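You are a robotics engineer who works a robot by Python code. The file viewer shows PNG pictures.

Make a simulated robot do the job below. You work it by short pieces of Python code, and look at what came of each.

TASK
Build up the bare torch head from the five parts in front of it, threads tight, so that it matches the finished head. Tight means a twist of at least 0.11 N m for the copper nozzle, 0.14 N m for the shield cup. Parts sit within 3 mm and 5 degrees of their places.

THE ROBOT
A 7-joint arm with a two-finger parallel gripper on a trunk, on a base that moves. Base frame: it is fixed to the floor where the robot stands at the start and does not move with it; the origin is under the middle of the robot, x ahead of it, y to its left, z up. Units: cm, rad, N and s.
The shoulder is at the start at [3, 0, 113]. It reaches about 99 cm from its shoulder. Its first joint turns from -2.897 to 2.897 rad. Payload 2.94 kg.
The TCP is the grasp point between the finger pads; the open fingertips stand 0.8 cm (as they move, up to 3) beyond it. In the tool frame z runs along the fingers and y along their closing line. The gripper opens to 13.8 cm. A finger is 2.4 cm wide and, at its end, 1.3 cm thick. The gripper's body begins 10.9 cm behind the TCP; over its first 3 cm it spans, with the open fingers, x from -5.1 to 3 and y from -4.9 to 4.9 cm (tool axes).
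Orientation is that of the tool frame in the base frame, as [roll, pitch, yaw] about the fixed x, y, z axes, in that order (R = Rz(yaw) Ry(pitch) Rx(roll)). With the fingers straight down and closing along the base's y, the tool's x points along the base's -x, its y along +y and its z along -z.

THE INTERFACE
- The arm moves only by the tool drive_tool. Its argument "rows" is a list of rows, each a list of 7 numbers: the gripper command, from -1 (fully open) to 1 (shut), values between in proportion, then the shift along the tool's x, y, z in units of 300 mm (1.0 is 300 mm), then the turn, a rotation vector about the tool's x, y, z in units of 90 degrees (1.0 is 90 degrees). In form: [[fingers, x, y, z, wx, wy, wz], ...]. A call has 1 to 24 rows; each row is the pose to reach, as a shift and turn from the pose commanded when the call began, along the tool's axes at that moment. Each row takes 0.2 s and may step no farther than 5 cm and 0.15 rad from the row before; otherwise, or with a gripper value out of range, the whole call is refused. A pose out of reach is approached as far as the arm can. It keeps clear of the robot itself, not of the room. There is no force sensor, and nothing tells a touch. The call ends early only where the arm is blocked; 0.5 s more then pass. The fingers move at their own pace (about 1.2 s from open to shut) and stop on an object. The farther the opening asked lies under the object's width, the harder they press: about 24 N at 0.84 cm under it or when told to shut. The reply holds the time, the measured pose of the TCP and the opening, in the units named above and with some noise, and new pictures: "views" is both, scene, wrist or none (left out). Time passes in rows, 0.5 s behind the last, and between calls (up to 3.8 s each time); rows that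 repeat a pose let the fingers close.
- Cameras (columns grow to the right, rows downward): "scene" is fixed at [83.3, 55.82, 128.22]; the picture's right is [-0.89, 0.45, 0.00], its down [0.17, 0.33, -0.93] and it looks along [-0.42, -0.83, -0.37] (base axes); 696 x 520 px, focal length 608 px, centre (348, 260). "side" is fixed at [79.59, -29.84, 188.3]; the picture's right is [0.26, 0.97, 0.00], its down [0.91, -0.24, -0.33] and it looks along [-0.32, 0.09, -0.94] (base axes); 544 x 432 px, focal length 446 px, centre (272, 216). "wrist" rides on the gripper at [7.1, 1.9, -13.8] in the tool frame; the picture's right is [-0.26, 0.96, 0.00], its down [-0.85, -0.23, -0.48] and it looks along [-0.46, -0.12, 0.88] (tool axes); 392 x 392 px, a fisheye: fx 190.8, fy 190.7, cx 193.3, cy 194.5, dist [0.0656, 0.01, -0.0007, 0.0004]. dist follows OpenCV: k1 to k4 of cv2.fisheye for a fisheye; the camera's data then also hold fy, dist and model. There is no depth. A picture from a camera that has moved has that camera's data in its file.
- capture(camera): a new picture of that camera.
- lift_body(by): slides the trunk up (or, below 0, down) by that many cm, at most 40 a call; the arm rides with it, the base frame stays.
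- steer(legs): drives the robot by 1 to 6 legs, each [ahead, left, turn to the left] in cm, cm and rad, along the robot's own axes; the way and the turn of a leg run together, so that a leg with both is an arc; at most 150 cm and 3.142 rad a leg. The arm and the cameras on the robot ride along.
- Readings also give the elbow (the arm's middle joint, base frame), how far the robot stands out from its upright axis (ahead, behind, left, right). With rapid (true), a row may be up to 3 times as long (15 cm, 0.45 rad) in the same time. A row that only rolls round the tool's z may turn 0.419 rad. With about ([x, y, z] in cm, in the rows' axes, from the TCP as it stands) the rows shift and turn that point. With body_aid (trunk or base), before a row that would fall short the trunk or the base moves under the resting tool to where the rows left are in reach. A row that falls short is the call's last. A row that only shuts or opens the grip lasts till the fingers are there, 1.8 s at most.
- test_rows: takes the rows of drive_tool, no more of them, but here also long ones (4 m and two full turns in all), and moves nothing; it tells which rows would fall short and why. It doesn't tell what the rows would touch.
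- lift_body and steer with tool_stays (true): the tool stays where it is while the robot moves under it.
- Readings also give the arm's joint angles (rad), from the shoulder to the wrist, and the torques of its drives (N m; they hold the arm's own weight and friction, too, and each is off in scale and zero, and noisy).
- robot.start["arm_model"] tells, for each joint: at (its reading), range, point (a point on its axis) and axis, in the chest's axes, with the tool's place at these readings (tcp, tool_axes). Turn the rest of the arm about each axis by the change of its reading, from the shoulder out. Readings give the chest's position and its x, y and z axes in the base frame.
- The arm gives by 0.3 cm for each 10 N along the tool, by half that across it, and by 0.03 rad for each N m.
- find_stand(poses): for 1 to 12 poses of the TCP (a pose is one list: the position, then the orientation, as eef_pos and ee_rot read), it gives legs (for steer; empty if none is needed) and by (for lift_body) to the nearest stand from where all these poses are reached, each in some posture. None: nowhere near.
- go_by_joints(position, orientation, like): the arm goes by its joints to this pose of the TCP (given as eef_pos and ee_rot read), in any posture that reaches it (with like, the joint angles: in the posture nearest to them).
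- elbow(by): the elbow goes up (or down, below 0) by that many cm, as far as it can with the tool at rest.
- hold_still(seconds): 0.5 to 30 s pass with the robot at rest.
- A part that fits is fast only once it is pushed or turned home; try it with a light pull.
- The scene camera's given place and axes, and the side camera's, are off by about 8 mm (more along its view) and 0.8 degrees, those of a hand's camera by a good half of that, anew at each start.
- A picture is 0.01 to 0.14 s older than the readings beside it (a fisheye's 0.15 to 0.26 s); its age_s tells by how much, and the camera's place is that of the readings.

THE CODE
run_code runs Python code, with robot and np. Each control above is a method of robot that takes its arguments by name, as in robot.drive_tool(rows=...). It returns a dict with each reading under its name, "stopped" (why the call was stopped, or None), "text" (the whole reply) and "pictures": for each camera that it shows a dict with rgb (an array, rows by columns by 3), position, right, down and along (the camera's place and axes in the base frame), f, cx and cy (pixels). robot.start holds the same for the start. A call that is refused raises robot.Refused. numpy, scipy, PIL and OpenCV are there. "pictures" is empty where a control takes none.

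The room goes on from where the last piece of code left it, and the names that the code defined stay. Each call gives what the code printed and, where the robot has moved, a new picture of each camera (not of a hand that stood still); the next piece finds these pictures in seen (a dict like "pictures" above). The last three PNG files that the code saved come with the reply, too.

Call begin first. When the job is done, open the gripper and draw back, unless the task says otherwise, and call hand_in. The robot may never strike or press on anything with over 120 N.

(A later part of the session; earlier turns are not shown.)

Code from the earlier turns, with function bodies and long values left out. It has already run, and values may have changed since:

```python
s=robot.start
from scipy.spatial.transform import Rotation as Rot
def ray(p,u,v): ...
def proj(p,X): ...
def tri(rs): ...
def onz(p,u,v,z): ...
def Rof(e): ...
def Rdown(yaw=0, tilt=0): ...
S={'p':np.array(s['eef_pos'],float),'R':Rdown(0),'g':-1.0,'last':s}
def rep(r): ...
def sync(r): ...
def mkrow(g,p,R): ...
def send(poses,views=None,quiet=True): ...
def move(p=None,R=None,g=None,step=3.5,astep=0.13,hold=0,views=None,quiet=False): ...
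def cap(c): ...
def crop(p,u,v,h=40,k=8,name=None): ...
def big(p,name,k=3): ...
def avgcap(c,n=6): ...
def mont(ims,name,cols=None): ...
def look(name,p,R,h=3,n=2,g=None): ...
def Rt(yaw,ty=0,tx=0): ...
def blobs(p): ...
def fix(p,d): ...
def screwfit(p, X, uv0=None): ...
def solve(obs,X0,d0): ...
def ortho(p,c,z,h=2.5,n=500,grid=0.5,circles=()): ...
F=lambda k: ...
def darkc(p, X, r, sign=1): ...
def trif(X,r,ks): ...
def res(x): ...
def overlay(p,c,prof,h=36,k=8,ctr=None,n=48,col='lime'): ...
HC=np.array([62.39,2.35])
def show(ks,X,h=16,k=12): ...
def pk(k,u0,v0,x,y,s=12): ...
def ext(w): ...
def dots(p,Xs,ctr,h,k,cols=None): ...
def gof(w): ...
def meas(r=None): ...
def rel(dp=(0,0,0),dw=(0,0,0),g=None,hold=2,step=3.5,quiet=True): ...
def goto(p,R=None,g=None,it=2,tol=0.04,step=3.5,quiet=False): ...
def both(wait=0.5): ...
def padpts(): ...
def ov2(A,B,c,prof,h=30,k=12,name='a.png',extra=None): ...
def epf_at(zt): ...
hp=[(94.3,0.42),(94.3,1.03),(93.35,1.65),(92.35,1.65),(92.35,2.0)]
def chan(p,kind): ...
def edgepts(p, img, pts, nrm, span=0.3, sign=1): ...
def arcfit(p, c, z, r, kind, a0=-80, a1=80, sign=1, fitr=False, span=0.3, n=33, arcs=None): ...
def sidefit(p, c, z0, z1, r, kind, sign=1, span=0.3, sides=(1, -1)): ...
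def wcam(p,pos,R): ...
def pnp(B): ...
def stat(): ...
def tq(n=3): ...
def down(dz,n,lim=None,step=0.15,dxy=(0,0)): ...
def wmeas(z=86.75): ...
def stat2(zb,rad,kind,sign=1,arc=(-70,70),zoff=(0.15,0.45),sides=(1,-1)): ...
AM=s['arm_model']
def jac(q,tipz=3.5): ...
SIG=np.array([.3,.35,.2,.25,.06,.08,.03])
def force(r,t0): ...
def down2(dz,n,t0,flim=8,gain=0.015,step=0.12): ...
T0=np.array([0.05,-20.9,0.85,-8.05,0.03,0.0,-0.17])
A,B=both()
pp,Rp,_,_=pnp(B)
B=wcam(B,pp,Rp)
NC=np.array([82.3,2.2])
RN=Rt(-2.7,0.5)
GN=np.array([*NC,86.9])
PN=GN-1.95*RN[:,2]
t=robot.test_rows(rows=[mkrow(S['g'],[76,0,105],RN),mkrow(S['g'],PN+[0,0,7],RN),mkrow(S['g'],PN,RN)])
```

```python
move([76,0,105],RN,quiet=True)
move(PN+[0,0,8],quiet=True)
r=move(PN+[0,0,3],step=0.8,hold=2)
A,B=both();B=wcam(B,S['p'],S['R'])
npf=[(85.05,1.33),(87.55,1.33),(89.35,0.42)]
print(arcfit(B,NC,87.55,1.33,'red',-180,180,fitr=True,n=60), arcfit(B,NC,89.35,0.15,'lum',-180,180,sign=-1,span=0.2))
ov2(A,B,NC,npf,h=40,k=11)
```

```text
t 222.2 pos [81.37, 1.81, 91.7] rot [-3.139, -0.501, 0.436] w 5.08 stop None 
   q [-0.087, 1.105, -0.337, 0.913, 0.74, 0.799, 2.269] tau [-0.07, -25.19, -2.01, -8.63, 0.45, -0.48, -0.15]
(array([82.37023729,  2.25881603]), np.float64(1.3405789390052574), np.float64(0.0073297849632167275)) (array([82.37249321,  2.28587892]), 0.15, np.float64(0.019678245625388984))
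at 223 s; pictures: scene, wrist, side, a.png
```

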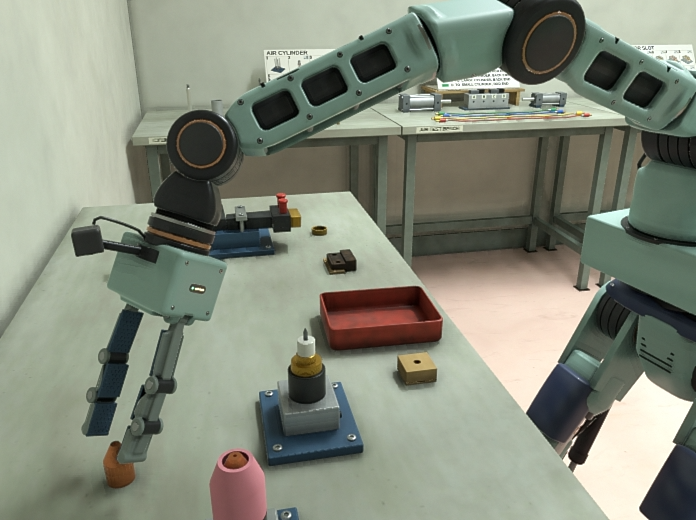

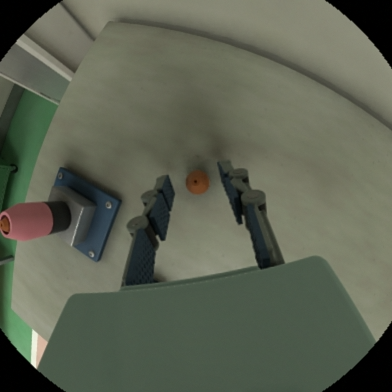

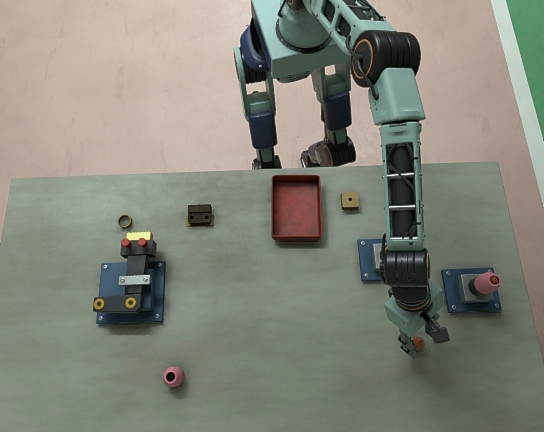

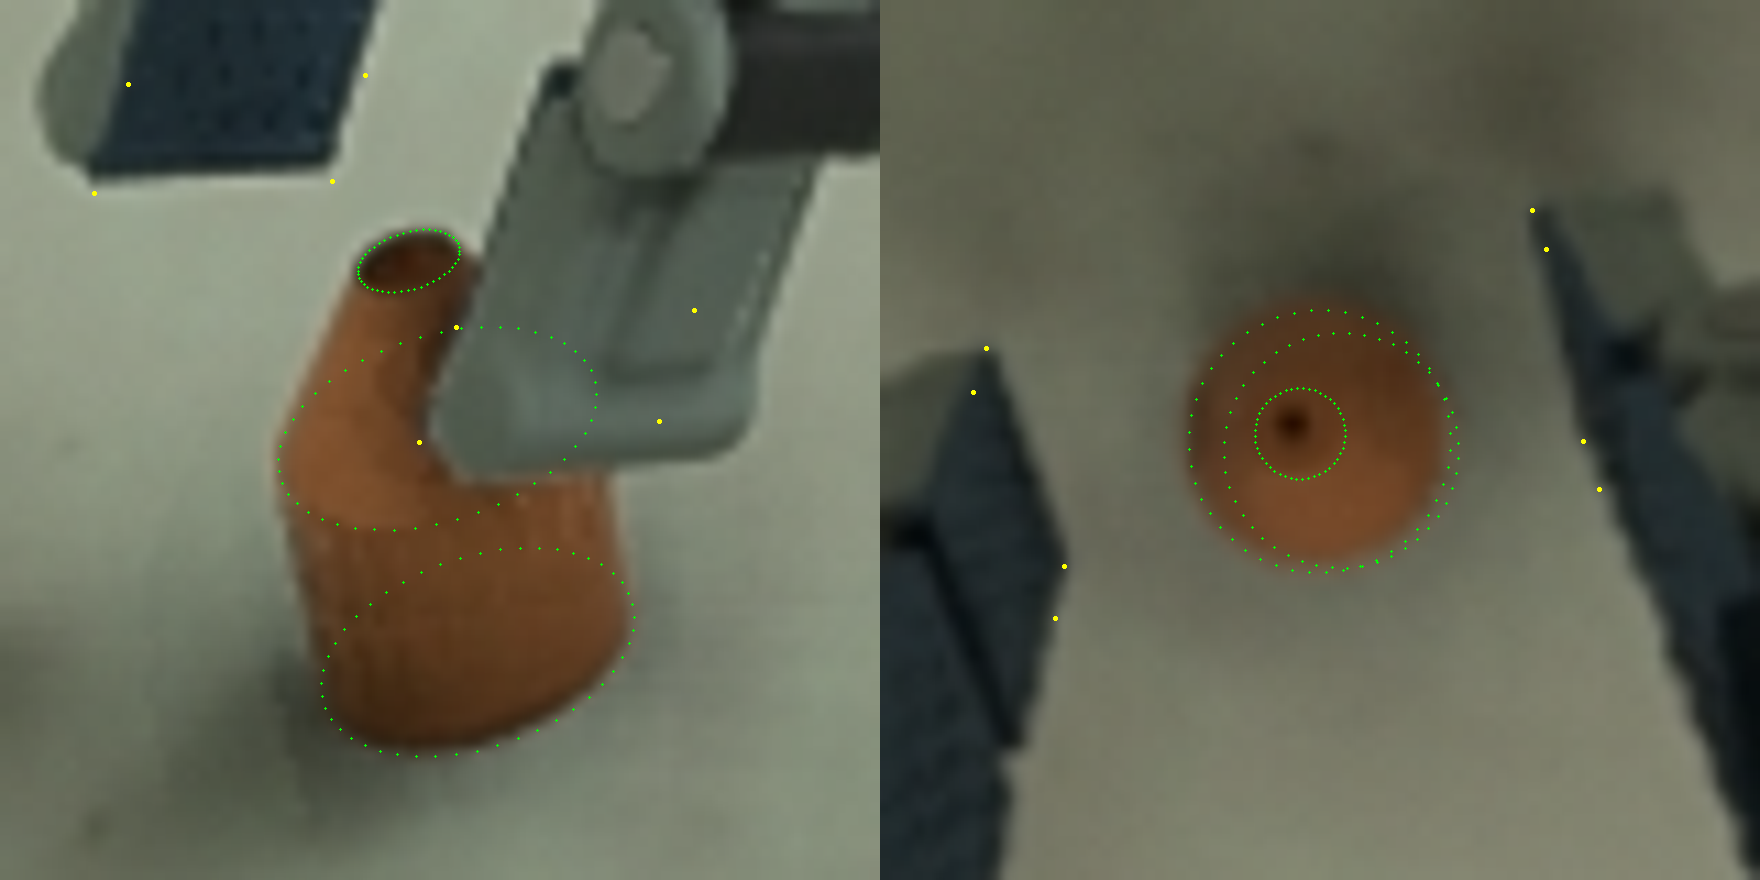

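```python
PN=PN+[0.06,0.06,0]
r=move(PN,step=0.5,hold=2)
A,B=both();B=wcam(B,S['p'],S['R']);c,rr,e=arcfit(B,NC,87.55,1.33,'red',-180,180,fitr=True,n=60);print(c,rr)
ov2(A,B,c,npf,h=40,k=11,name='b.png')
if np.linalg.norm(c-NC-0.06)<0.25:
    move(g=gof(3.2),hold=3,quiet=True);move(g=gof(2.5),hold=3);move(g=gof(1.9),hold=3)
    rel([0,0,3],step=0.5,quiet=False)
    A,B=both();B=wcam(B,S['p'],S['R'])
    ov2(A,B,c,[(z+3,r) for z,r in npf],h=40,k=11)
```

```text
t 224.9 pos [81.53, 1.7, 88.55] rot [-3.139, -0.501, 0.436] w 5.08 stop None 
   q [-0.077, 1.152, -0.318, 0.909, 0.754, 0.756, 2.243] tau [-0.01, -25.01, -1.98, -8.7, 0.49, -0.56, -0.19]
[82.36357232  2.40068542] 1.3539058909742865
t 227.7 pos [81.52, 1.7, 88.58] rot [-3.139, -0.501, 0.436] w 2.61 stop None 
   q [-0.077, 1.152, -0.318, 0.909, 0.754, 0.756, 2.243] tau [0.35, -25.24, -2.01, -8.37, 0.45, -0.63, -0.18]
t 228.9 pos [81.52, 1.7, 88.58] rot [-3.139, -0.501, 0.436] w 2.61 stop None 
   q [-0.077, 1.15, -0.318, 0.909, 0.754, 0.756, 2.243] tau [0.03, -25.28, -1.99, -8.65, 0.51, -0.59, -0.2]
t 230.6 pos [81.44, 1.85, 91.52] rot [-3.139, -0.499, 0.436] w 2.61 stop None 
   q [-0.087, 1.108, -0.335, 0.909, 0.737, 0.798, 2.271] tau [0.07, -25.65, -1.86, -8.95, 0.5, -0.59, -0.18]
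at 231 s; pictures: scene, wrist, side, b.png, a.png
```

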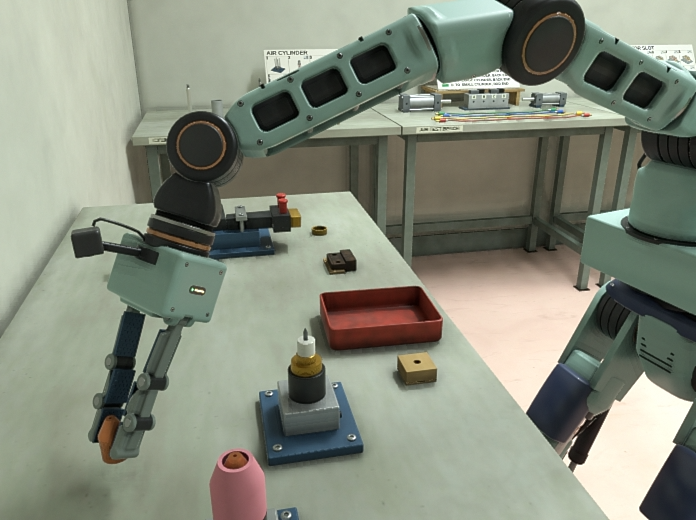

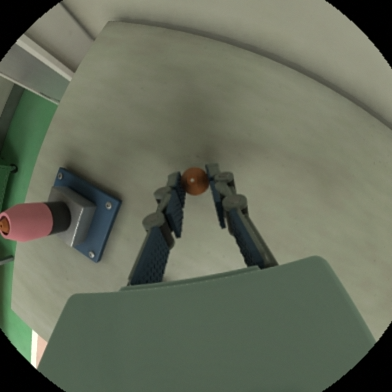

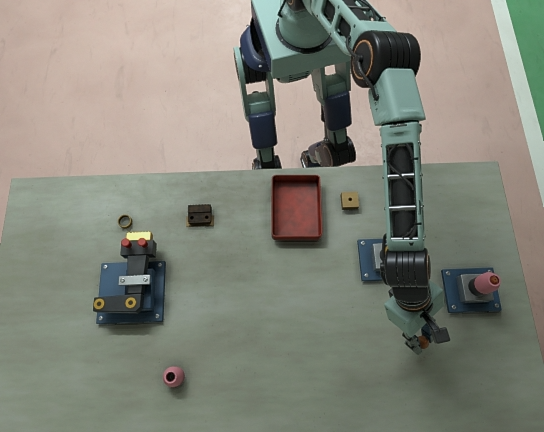

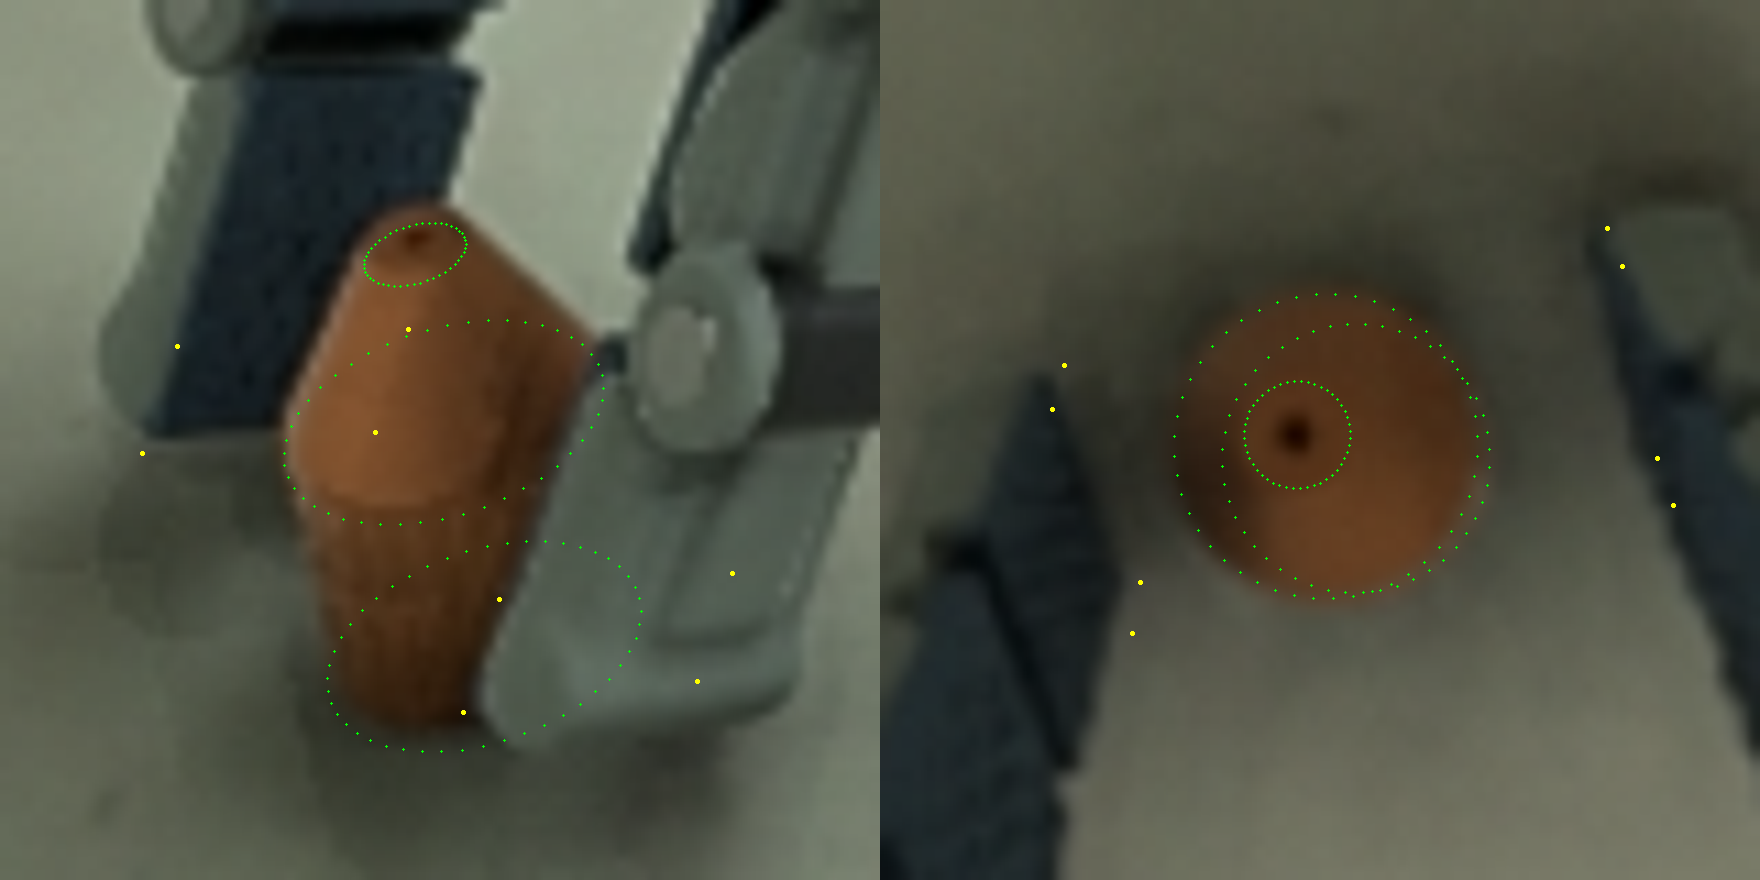

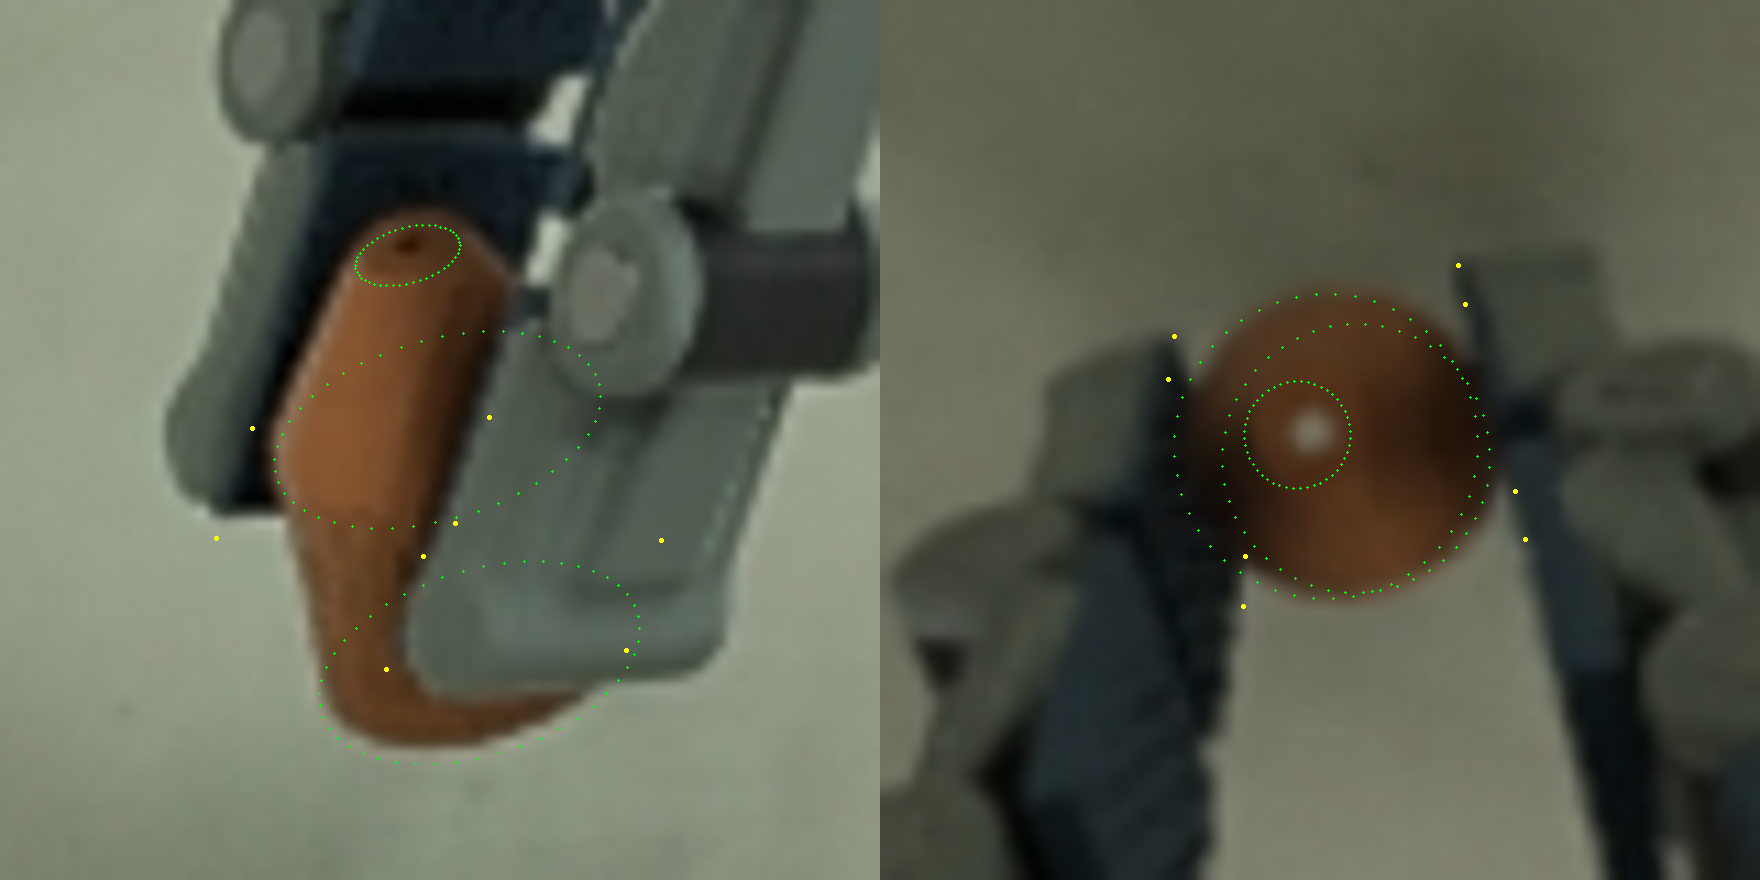

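```python
move([78,0,105],quiet=True)
move([61,-17,105],quiet=True)
move([61,-17,90.5],step=2,hold=2,quiet=True)
r=move([61,-17,89.3],step=0.3,hold=2)
T1=tq();f=down2(0.15,9,T1,flim=2.5,gain=0)
A,B=both();B=wcam(B,S['p'],S['R'])
c,rr,e=arcfit(B,(S['p']+1.95*RN[:,2])[:2],87.55,1.33,'red',-180,180,fitr=True,n=60);print(c,rr)
ov2(A,B,c,npf,h=40,k=11)
```

```text
t 237.9 pos [60.94, -16.87, 89.33] rot [-3.139, -0.501, 0.438] w 2.61 stop None 
   q [0.295, 0.73, -0.213, 1.73, 1.038, 0.613, 1.421] tau [0.08, -19.98, -0.98, -7.12, 0.56, 0.11, -0.18]
cmd [ 61.   -17.    89.15] read [60.8, -16.95, 89.05] w 2.61 F [ 0.  -0.  -0.1]
cmd [ 61. -17.  89.] read [61.0, -17.04, 88.94] w 2.61 F [ 0.2 -0.  -0. ]
cmd [ 61.   -17.    88.85] read [60.92, -17.01, 88.74] w 2.61 F [-0.2  0.1 -0. ]
cmd [ 61.  -17.   88.7] read [60.92, -17.01, 88.72] w 2.61 F [ 0.  -0.  -0.1]
cmd [ 61.   -17.    88.55] read [60.65, -16.97, 88.58] w 2.61 F [-0.4  0.1  0. ]
cmd [ 61.  -17.   88.4] read [60.89, -17.02, 88.58] w 2.61 F [-0.1  0.1 -1.7]
cmd [ 61.   -17.    88.25] read [60.88, -17.02, 88.58] w 2.61 F [ 0.4 -0.3 -6.2]
[ 61.89123072 -16.61859896] 1.3321877400250675
at 246 s; pictures: scene, wrist, side, a.png
```

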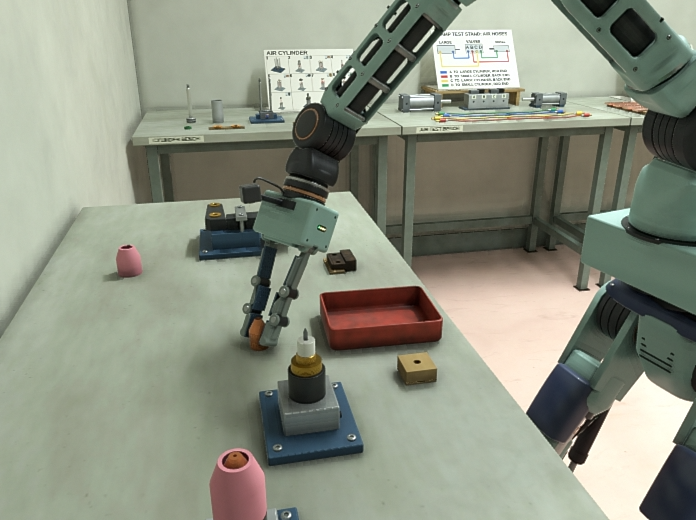

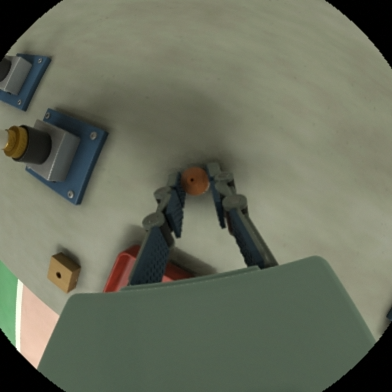

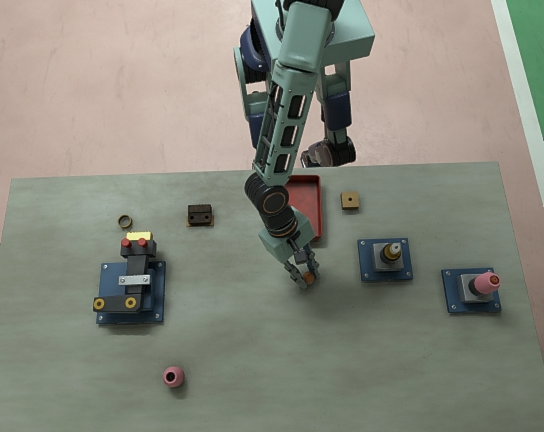

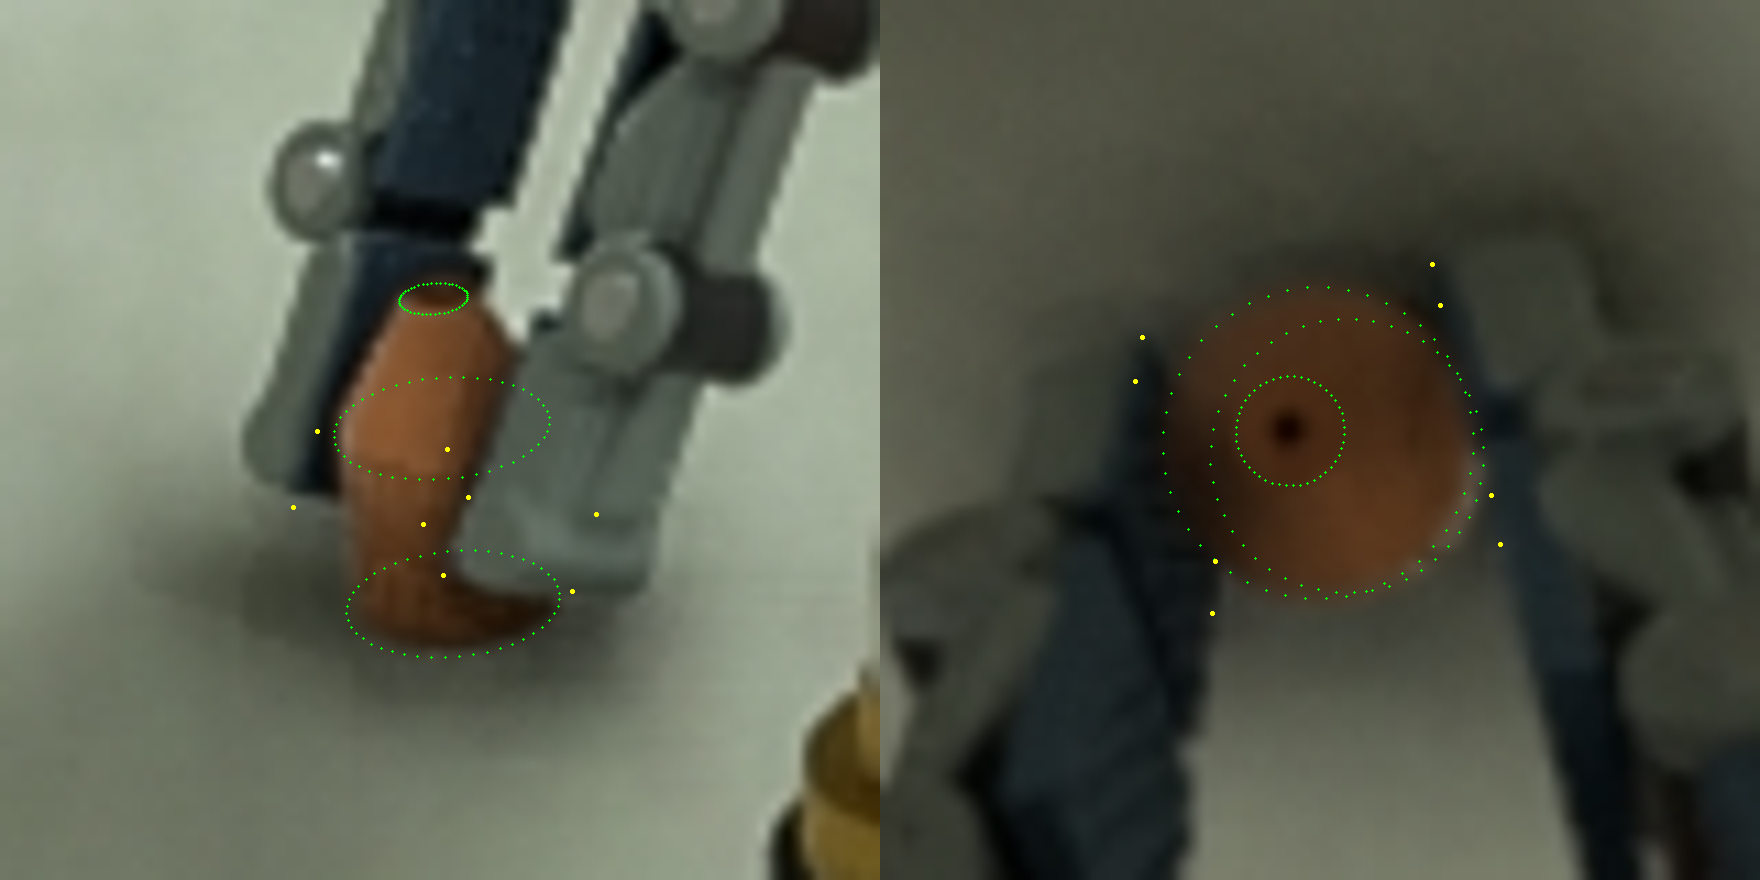

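```python
rel([0,0,0.27],step=0.15)
move(g=gof(5.0),hold=4,quiet=True)
rel([0,0,8],step=1.5)
NC=np.array([61.85,-16.6])
move([*NC,102],Rdown(-2.0),quiet=True)
move([*NC,102],Rdown(0.8),quiet=True)
move([*NC,94],step=2,quiet=True)
move([*NC,91.5],step=0.6,hold=2,quiet=True)
def nmeas(zb=85.1):
    A,B=both();B=wcam(B,S['p'],S['R'])
    f=darkc(B,[*S['p'][:2],zb+4.3],0.15);c1=onz(B,*f[0],zb+4.3)[:2]
    c2,r,e=arcfit(B,c1,zb,1.3,'red',-80,80)
    so_,sr,l=sidefit(A,S['p'][:2],zb+0.2,zb+0.6,1.3,'red')
    print('cmd',S['p'].round(2),'read',meas()[0],'tip-tool',(c1-S['p'][:2]).round(3),'base-tool',(c2-S['p'][:2]).round(3),'scene',round(so_,2),round(sr,2));return A,B,(c1+c2)/2
A,B,c=nmeas()
move([*c,90],step=0.4,hold=2,quiet=True)
A,B,c=nmeas()
move([*c,88.8],step=0.3,hold=2,quiet=True)
A,B,c=nmeas()
npf=[(85.1,1.3),(87.6,1.3),(89.4,0.42)]
ov2(A,B,S['p'][:2],npf,h=40,k=11)
```

```text
cmd [ 61.85 -16.6   91.5 ] read [ 61.69 -16.61  91.47] tip-tool [0.104 0.062] base-tool [0.098 0.096] scene 0.09 1.29
cmd [ 61.95 -16.52  90.  ] read [ 61.84 -16.59  89.84] tip-tool [-0.125 -0.032] base-tool [-0.141  0.001] scene 0.15 1.29
cmd [ 61.82 -16.54  88.8 ] read [ 61.79 -16.43  88.84] tip-tool [-0.072 -0.094] base-tool [-0.064 -0.069] scene 0.04 1.3
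at 264 s; pictures: scene, wrist, side, a.png
```

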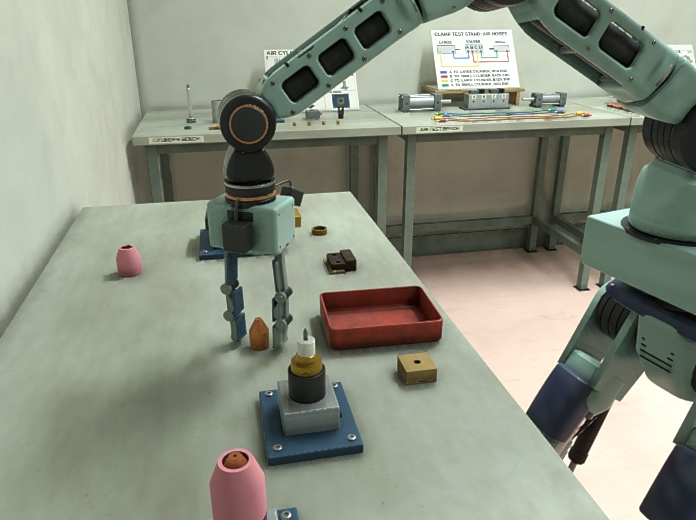

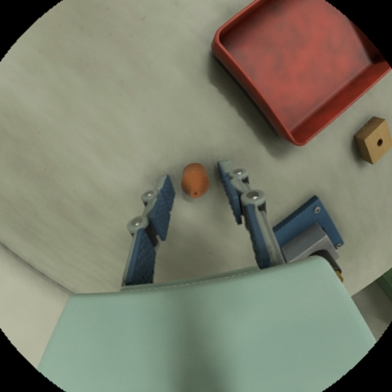

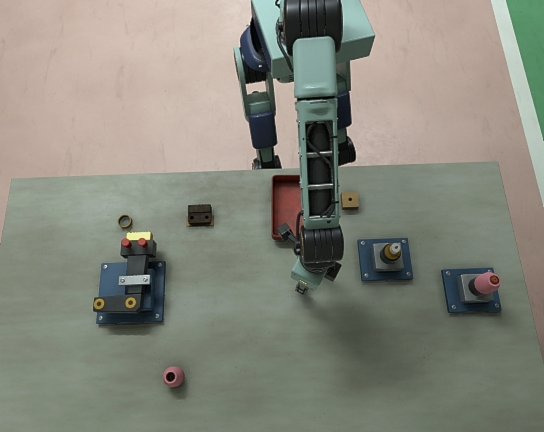

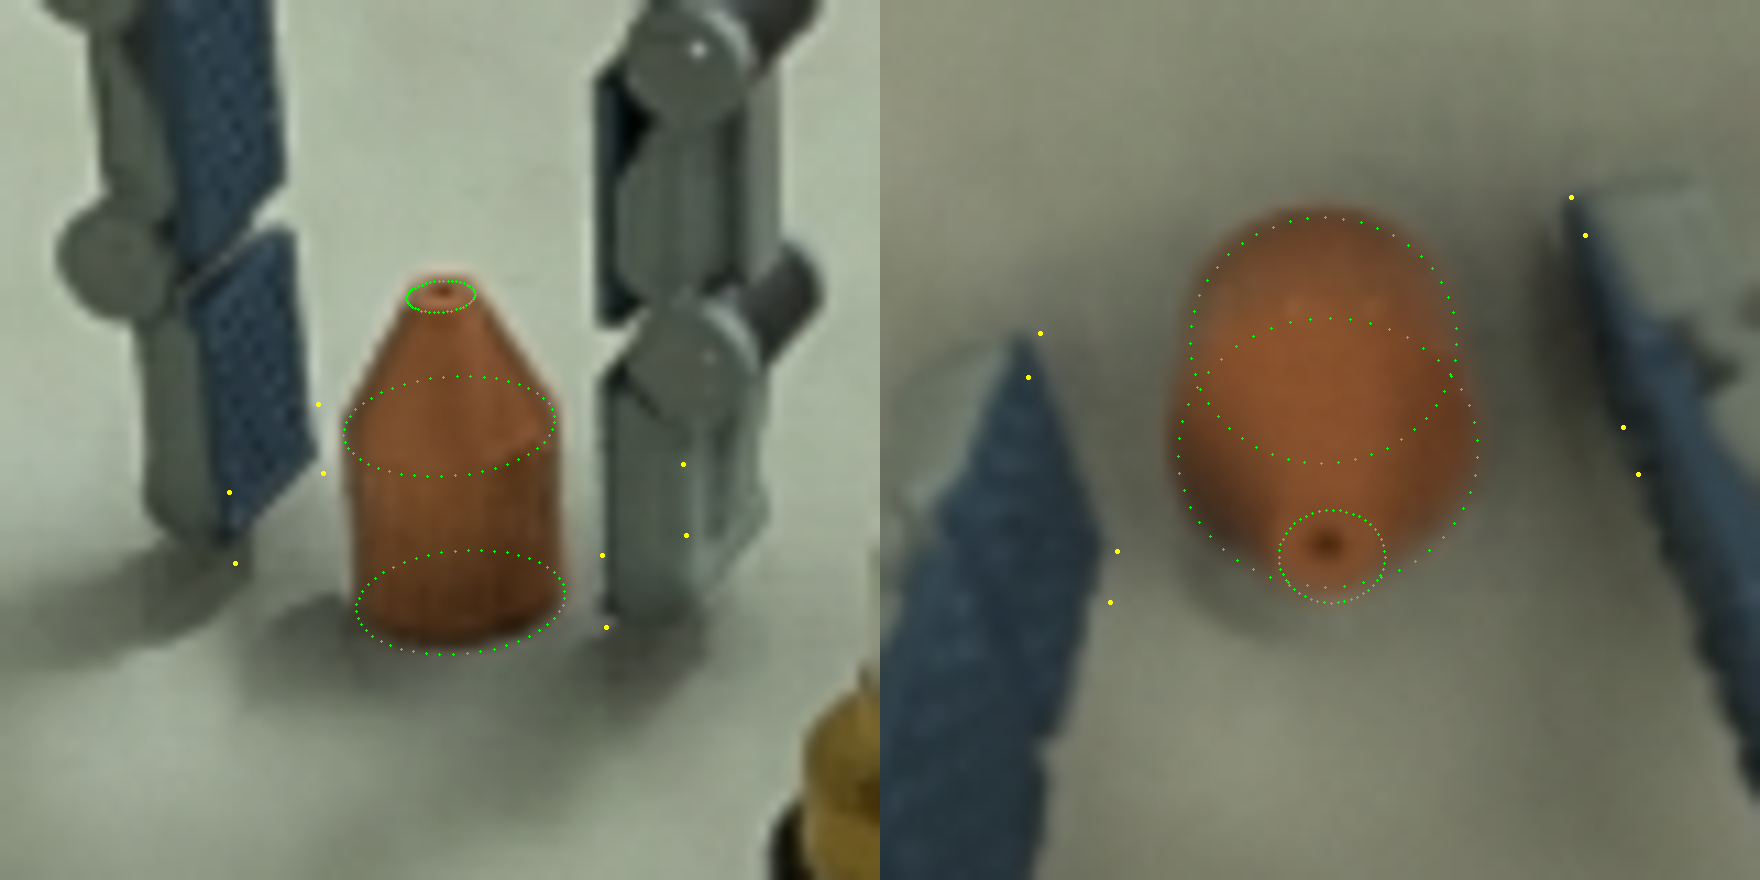

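```python
rel([-0.06,-0.07,-0.1]);A,B,c=nmeas()
move(g=gof(3.2),hold=3,quiet=True);move(g=gof(2.5),hold=3,quiet=True);move(g=gof(1.7),hold=3)
A,B,c=nmeas();ZN=S['p'][2]-85.1;print(ZN)
rel([0,0,3],step=0.6);move([*S['p'][:2],106],quiet=True)
move([62.42,2.38,106],quiet=True)
r=move([62.42,2.38,101.6],step=0.6,hold=2)
A,B,pp=stat2(ZN,1.3,'red',1,arc=(-55,55),sides=(-1,))
def npf_at(z): return [(z-ZN,1.3),(z-ZN+2.5,1.3),(z-ZN+4.3,0.42)]
ov2(A,B,pp[:2],npf_at(pp[2]),extra=(HC,hp+[(95.87,0.95)]),h=44,k=10)
```

```text
cmd [ 61.76 -16.61  88.7 ] read [ 61.74 -16.68  88.66] tip-tool [-0.025 -0.015] base-tool [-0.018  0.031] scene 0.0 1.3
t 268.6 pos [61.74, -16.68, 88.65] rot [-3.14, 0.0, -2.342] w 2.68 stop None 
   q [0.351, 0.901, 0.129, 1.274, -0.124, 0.974, -0.998] tau [-0.01, -22.15, 0.95, -7.47, 0.01, 0.02, -0.17]
cmd [ 61.76 -16.61  88.7 ] read [ 61.74 -16.68  88.65] tip-tool [-0.034 -0.02 ] base-tool [-0.006  0.017] scene 0.02 1.38
3.6000000000000085
t 275.7 pos [62.51, 2.38, 101.6] rot [-3.141, 0.0, -2.342] w 2.68 stop None 
   q [0.065, 0.7, 0.175, 1.255, -0.122, 1.197, -0.684] tau [0.17, -21.6, 1.15, -8.13, 0.04, -0.04, -0.18]
cmd [ 62.42   2.38 101.6 ] read [ 62.51   2.39 101.61] pnp [ 62.48   2.24 101.59] 3 [ 0.  0. -0.] 
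  wrist: tool-head [ 0.041 -0.087] lat(scene dir) -0.07 | scene part -0.076 1.3
at 276 s; pictures: scene, wrist, side, a.png
```

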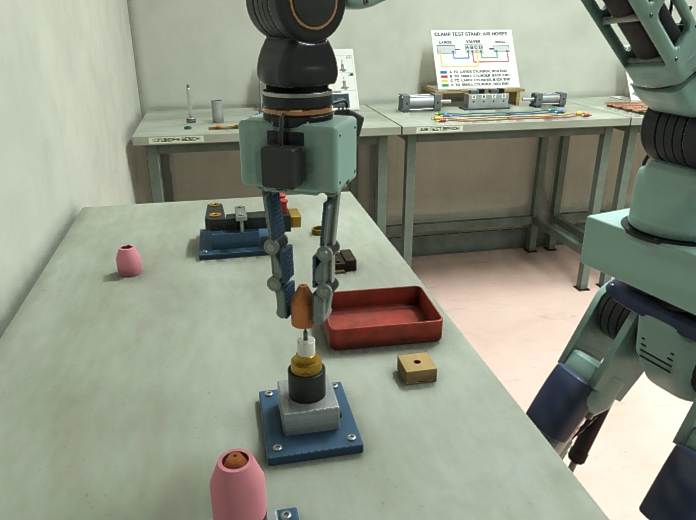

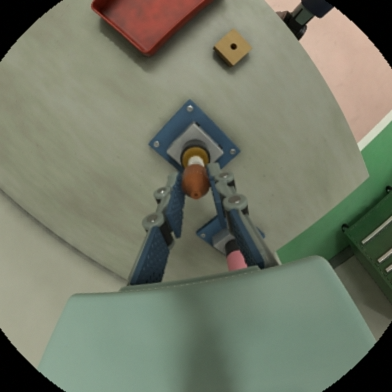

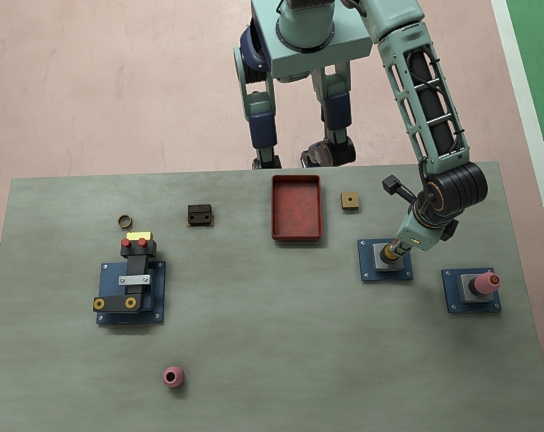

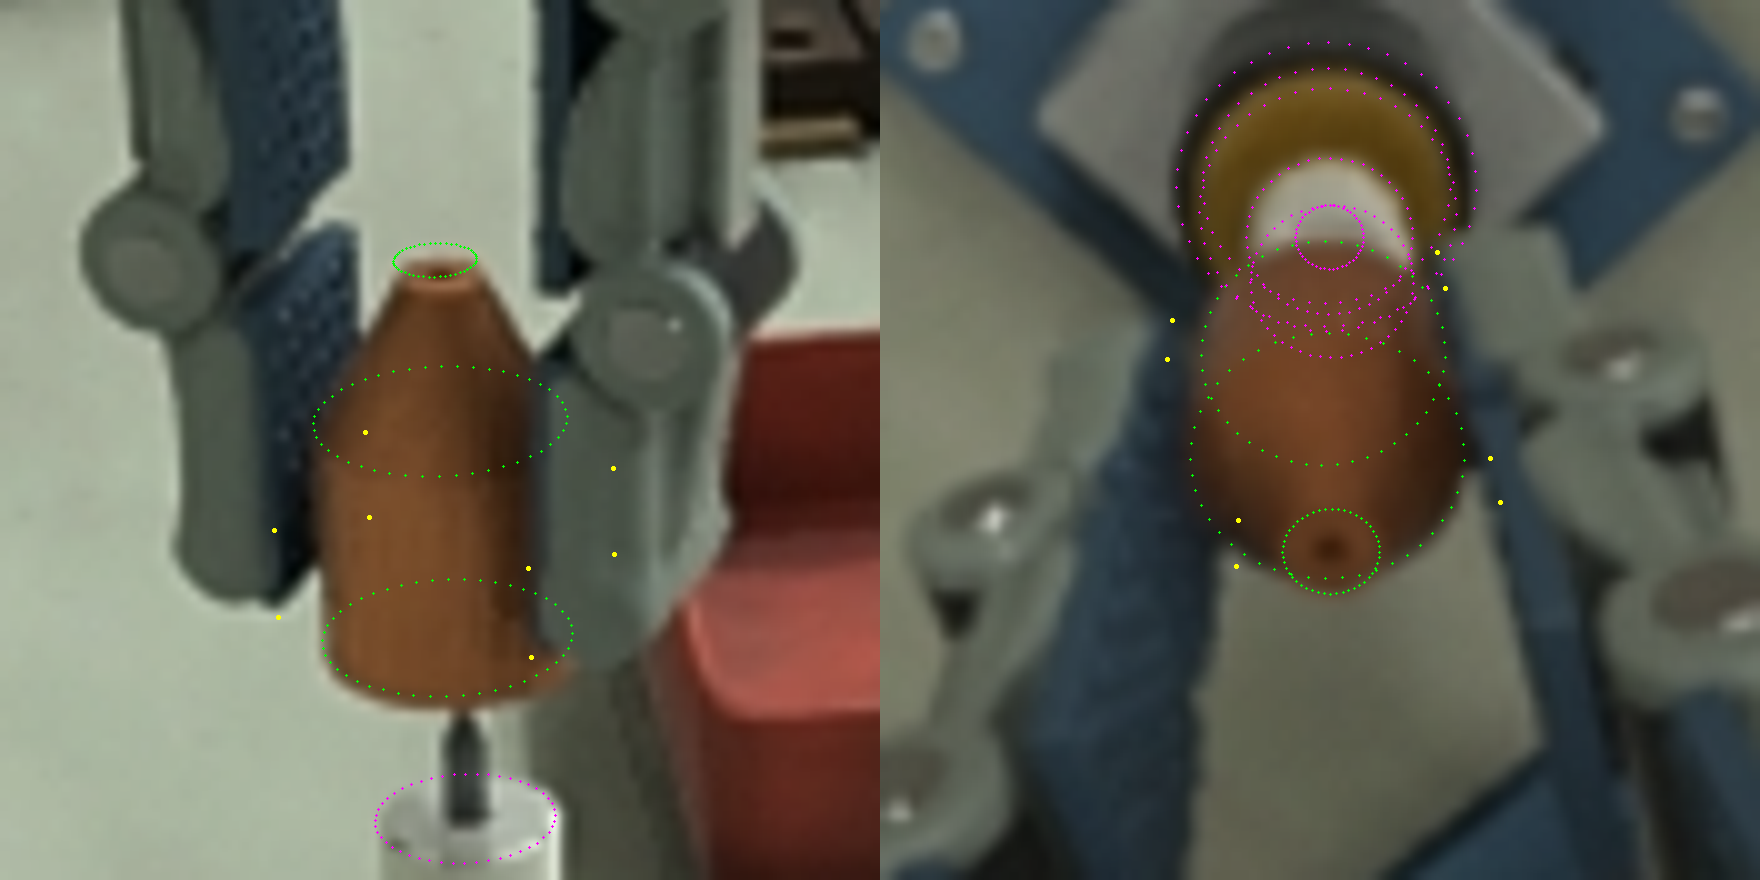

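```python
ZN=3.72
rel([-0.05,0.05,-1.0],step=0.25)
A,B,pp=stat2(ZN,1.32,'red',1,arc=(-55,55),sides=(-1,))
rel([0,0,-0.6],step=0.2)
A,B,pp=stat2(ZN,1.32,'red',1,arc=(-55,55),sides=(-1,))
T0=tq();print(T0.round(2))
ov2(A,B,pp[:2],npf_at(pp[2]),extra=(HC,hp+[(95.87,0.95)]),h=44,k=10)
```

```text
cmd [ 62.37   2.43 100.6 ] read [ 62.31   2.42 100.53] pnp [ 62.35   2.28 100.55] 3 [ 0.  0. -0.] 
  wrist: tool-head [-0.075 -0.051] lat(scene dir) 0.051 | scene part 0.093 1.32
cmd [ 62.37   2.43 100.  ] read [ 62.37   2.3  100.  ] pnp [ 62.37   2.27 100.04] 3 [ 0.  0. -0.] 
  wrist: tool-head [-0.071 -0.058] lat(scene dir) 0.045 | scene part 0.066 1.32
[ 8.000e-02 -2.109e+01  1.160e+00 -8.340e+00  2.000e-02  2.000e-02
 -1.600e-01]
at 281 s; pictures: scene, wrist, side, a.png
```

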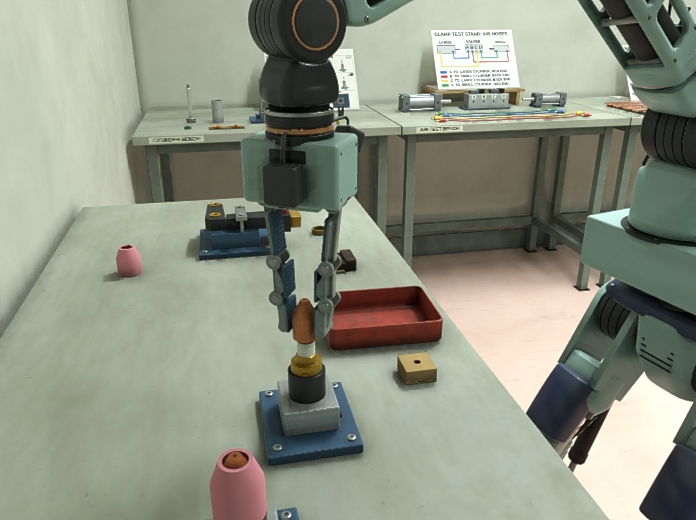

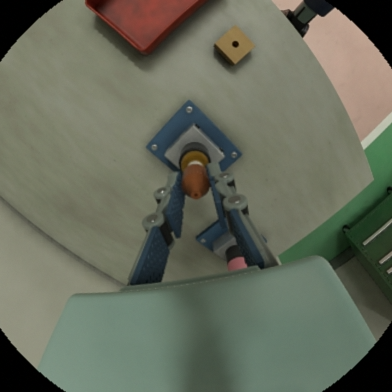

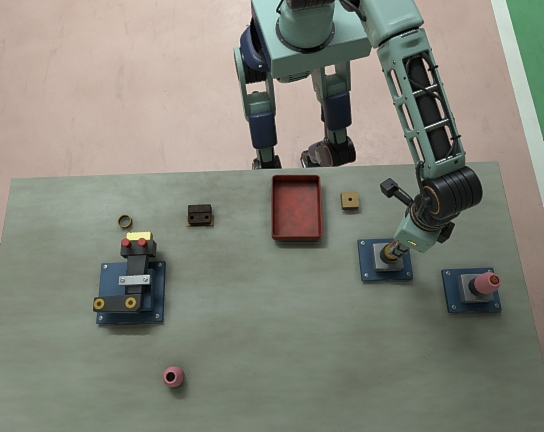

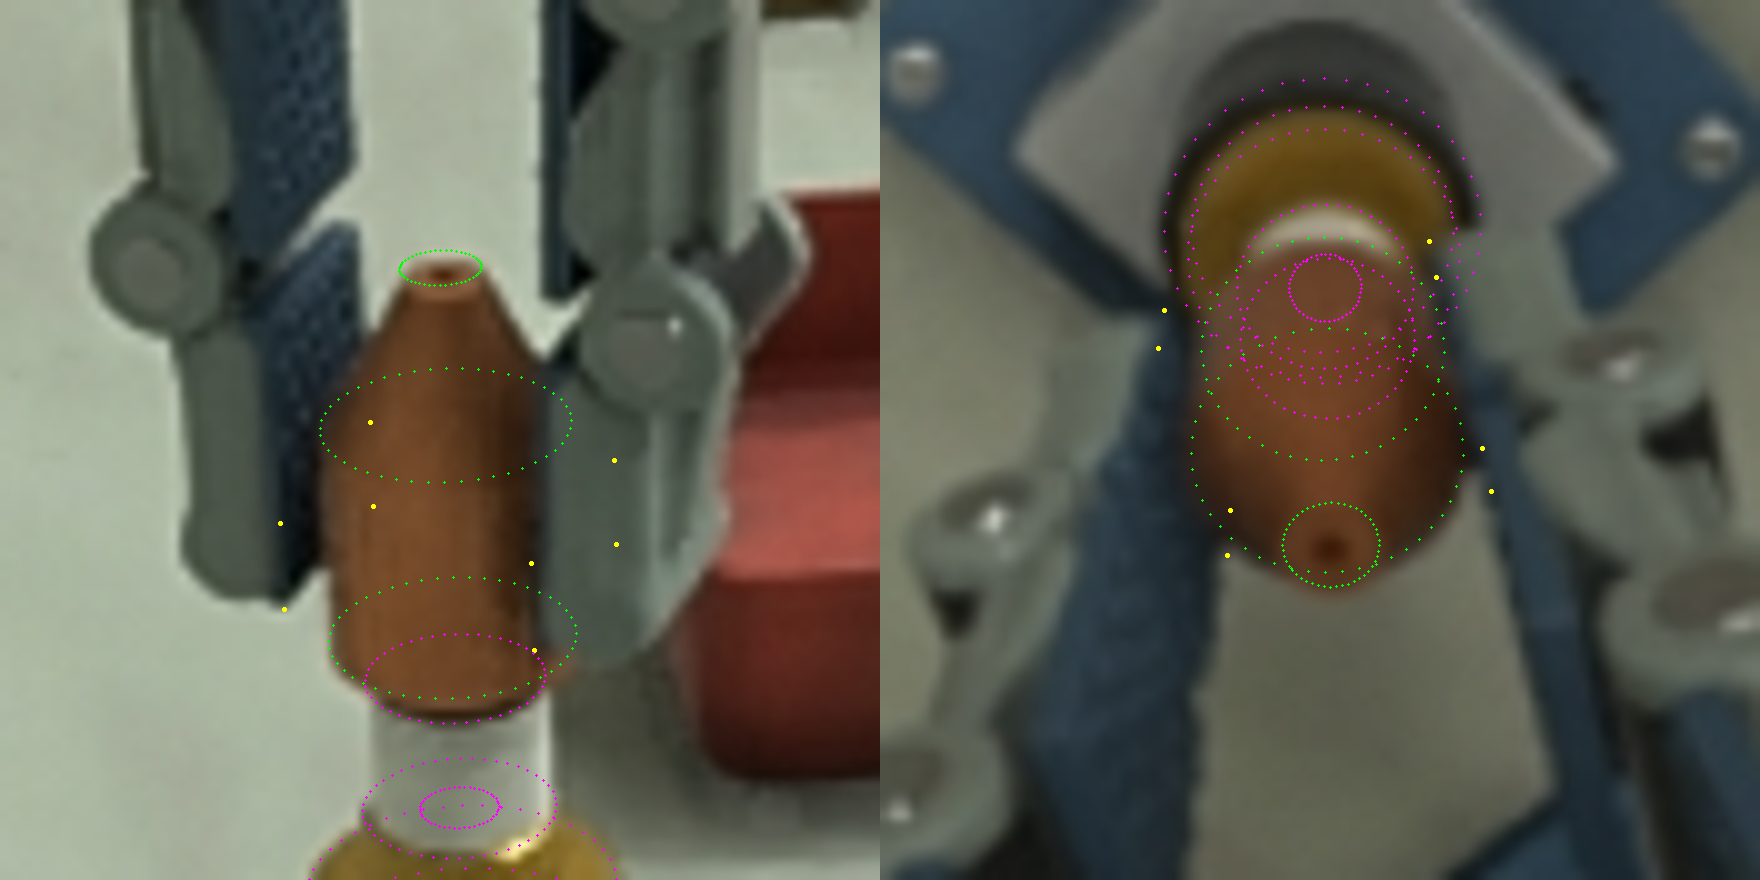

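```python
rel([0.03,0.02,-0.2])
f=down2(0.2,16,T0,flim=4)
A,B,pp=stat2(ZN,1.32,'red',1,arc=(-45,45),sides=(-1,),zoff=(0.6,1.0))
ov2(A,B,pp[:2],npf_at(pp[2]),extra=(HC,hp),h=44,k=10)
```

```text
cmd [62.4   2.45 99.6 ] read [62.35, 2.34, 99.52] w 2.68 F [ 0.  -0.   0.1]
cmd [62.4   2.45 99.4 ] read [62.46, 2.49, 99.3] w 2.68 F [ 0.2  0.1 -0.6]
cmd [62.4   2.45 99.2 ] read [62.35, 2.53, 99.09] w 2.68 F [-0.3 -0.3  0.9]
cmd [62.4   2.45 99.  ] read [62.53, 2.55, 98.99] w 2.68 F [ 0.2 -0.1 -0.7]
cmd [62.4   2.45 98.8 ] read [62.39, 2.41, 98.79] w 2.68 F [ 0.2  0.  -0.2]
cmd [62.4   2.45 98.6 ] read [62.45, 2.54, 98.59] w 2.68 F [-0.1 -0.   0.3]
cmd [62.4   2.45 98.4 ] read [62.33, 2.38, 98.4] w 2.68 F [ 0.4 -0.1 -1.1]
cmd [62.4   2.45 98.2 ] read [62.49, 2.38, 98.12] w 2.68 F [-0.1 -0.1  0.8]
cmd [62.4   2.45 98.  ] read [62.46, 2.39, 97.94] w 2.68 F [-0.1 -0.1  0. ]
cmd [62.4   2.45 97.8 ] read [62.44, 2.27, 97.72] w 2.68 F [ 0.8  0.2 -0.4]
cmd [62.4   2.45 97.6 ] read [62.45, 2.46, 97.58] w 2.68 F [0.2 0.1 0.1]
cmd [62.4   2.45 97.4 ] read [62.44, 2.37, 97.42] w 2.68 F [0.7 0.2 0.8]
cmd [62.4   2.45 97.2 ] read [62.44, 2.37, 97.42] w 2.68 F [ 3.4  1.3 -4.1]
cmd [62.4   2.45 97.2 ] read [62.44  2.37 97.42] pnp [62.38  2.28 97.48] 3 [ 0.001  0.001 -0.001] 
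  wrist: tool-head [-0.042 -0.049] lat(scene dir) 0.021 | scene part 0.061 1.32
at 294 s; pictures: scene, wrist, side, a.png
```

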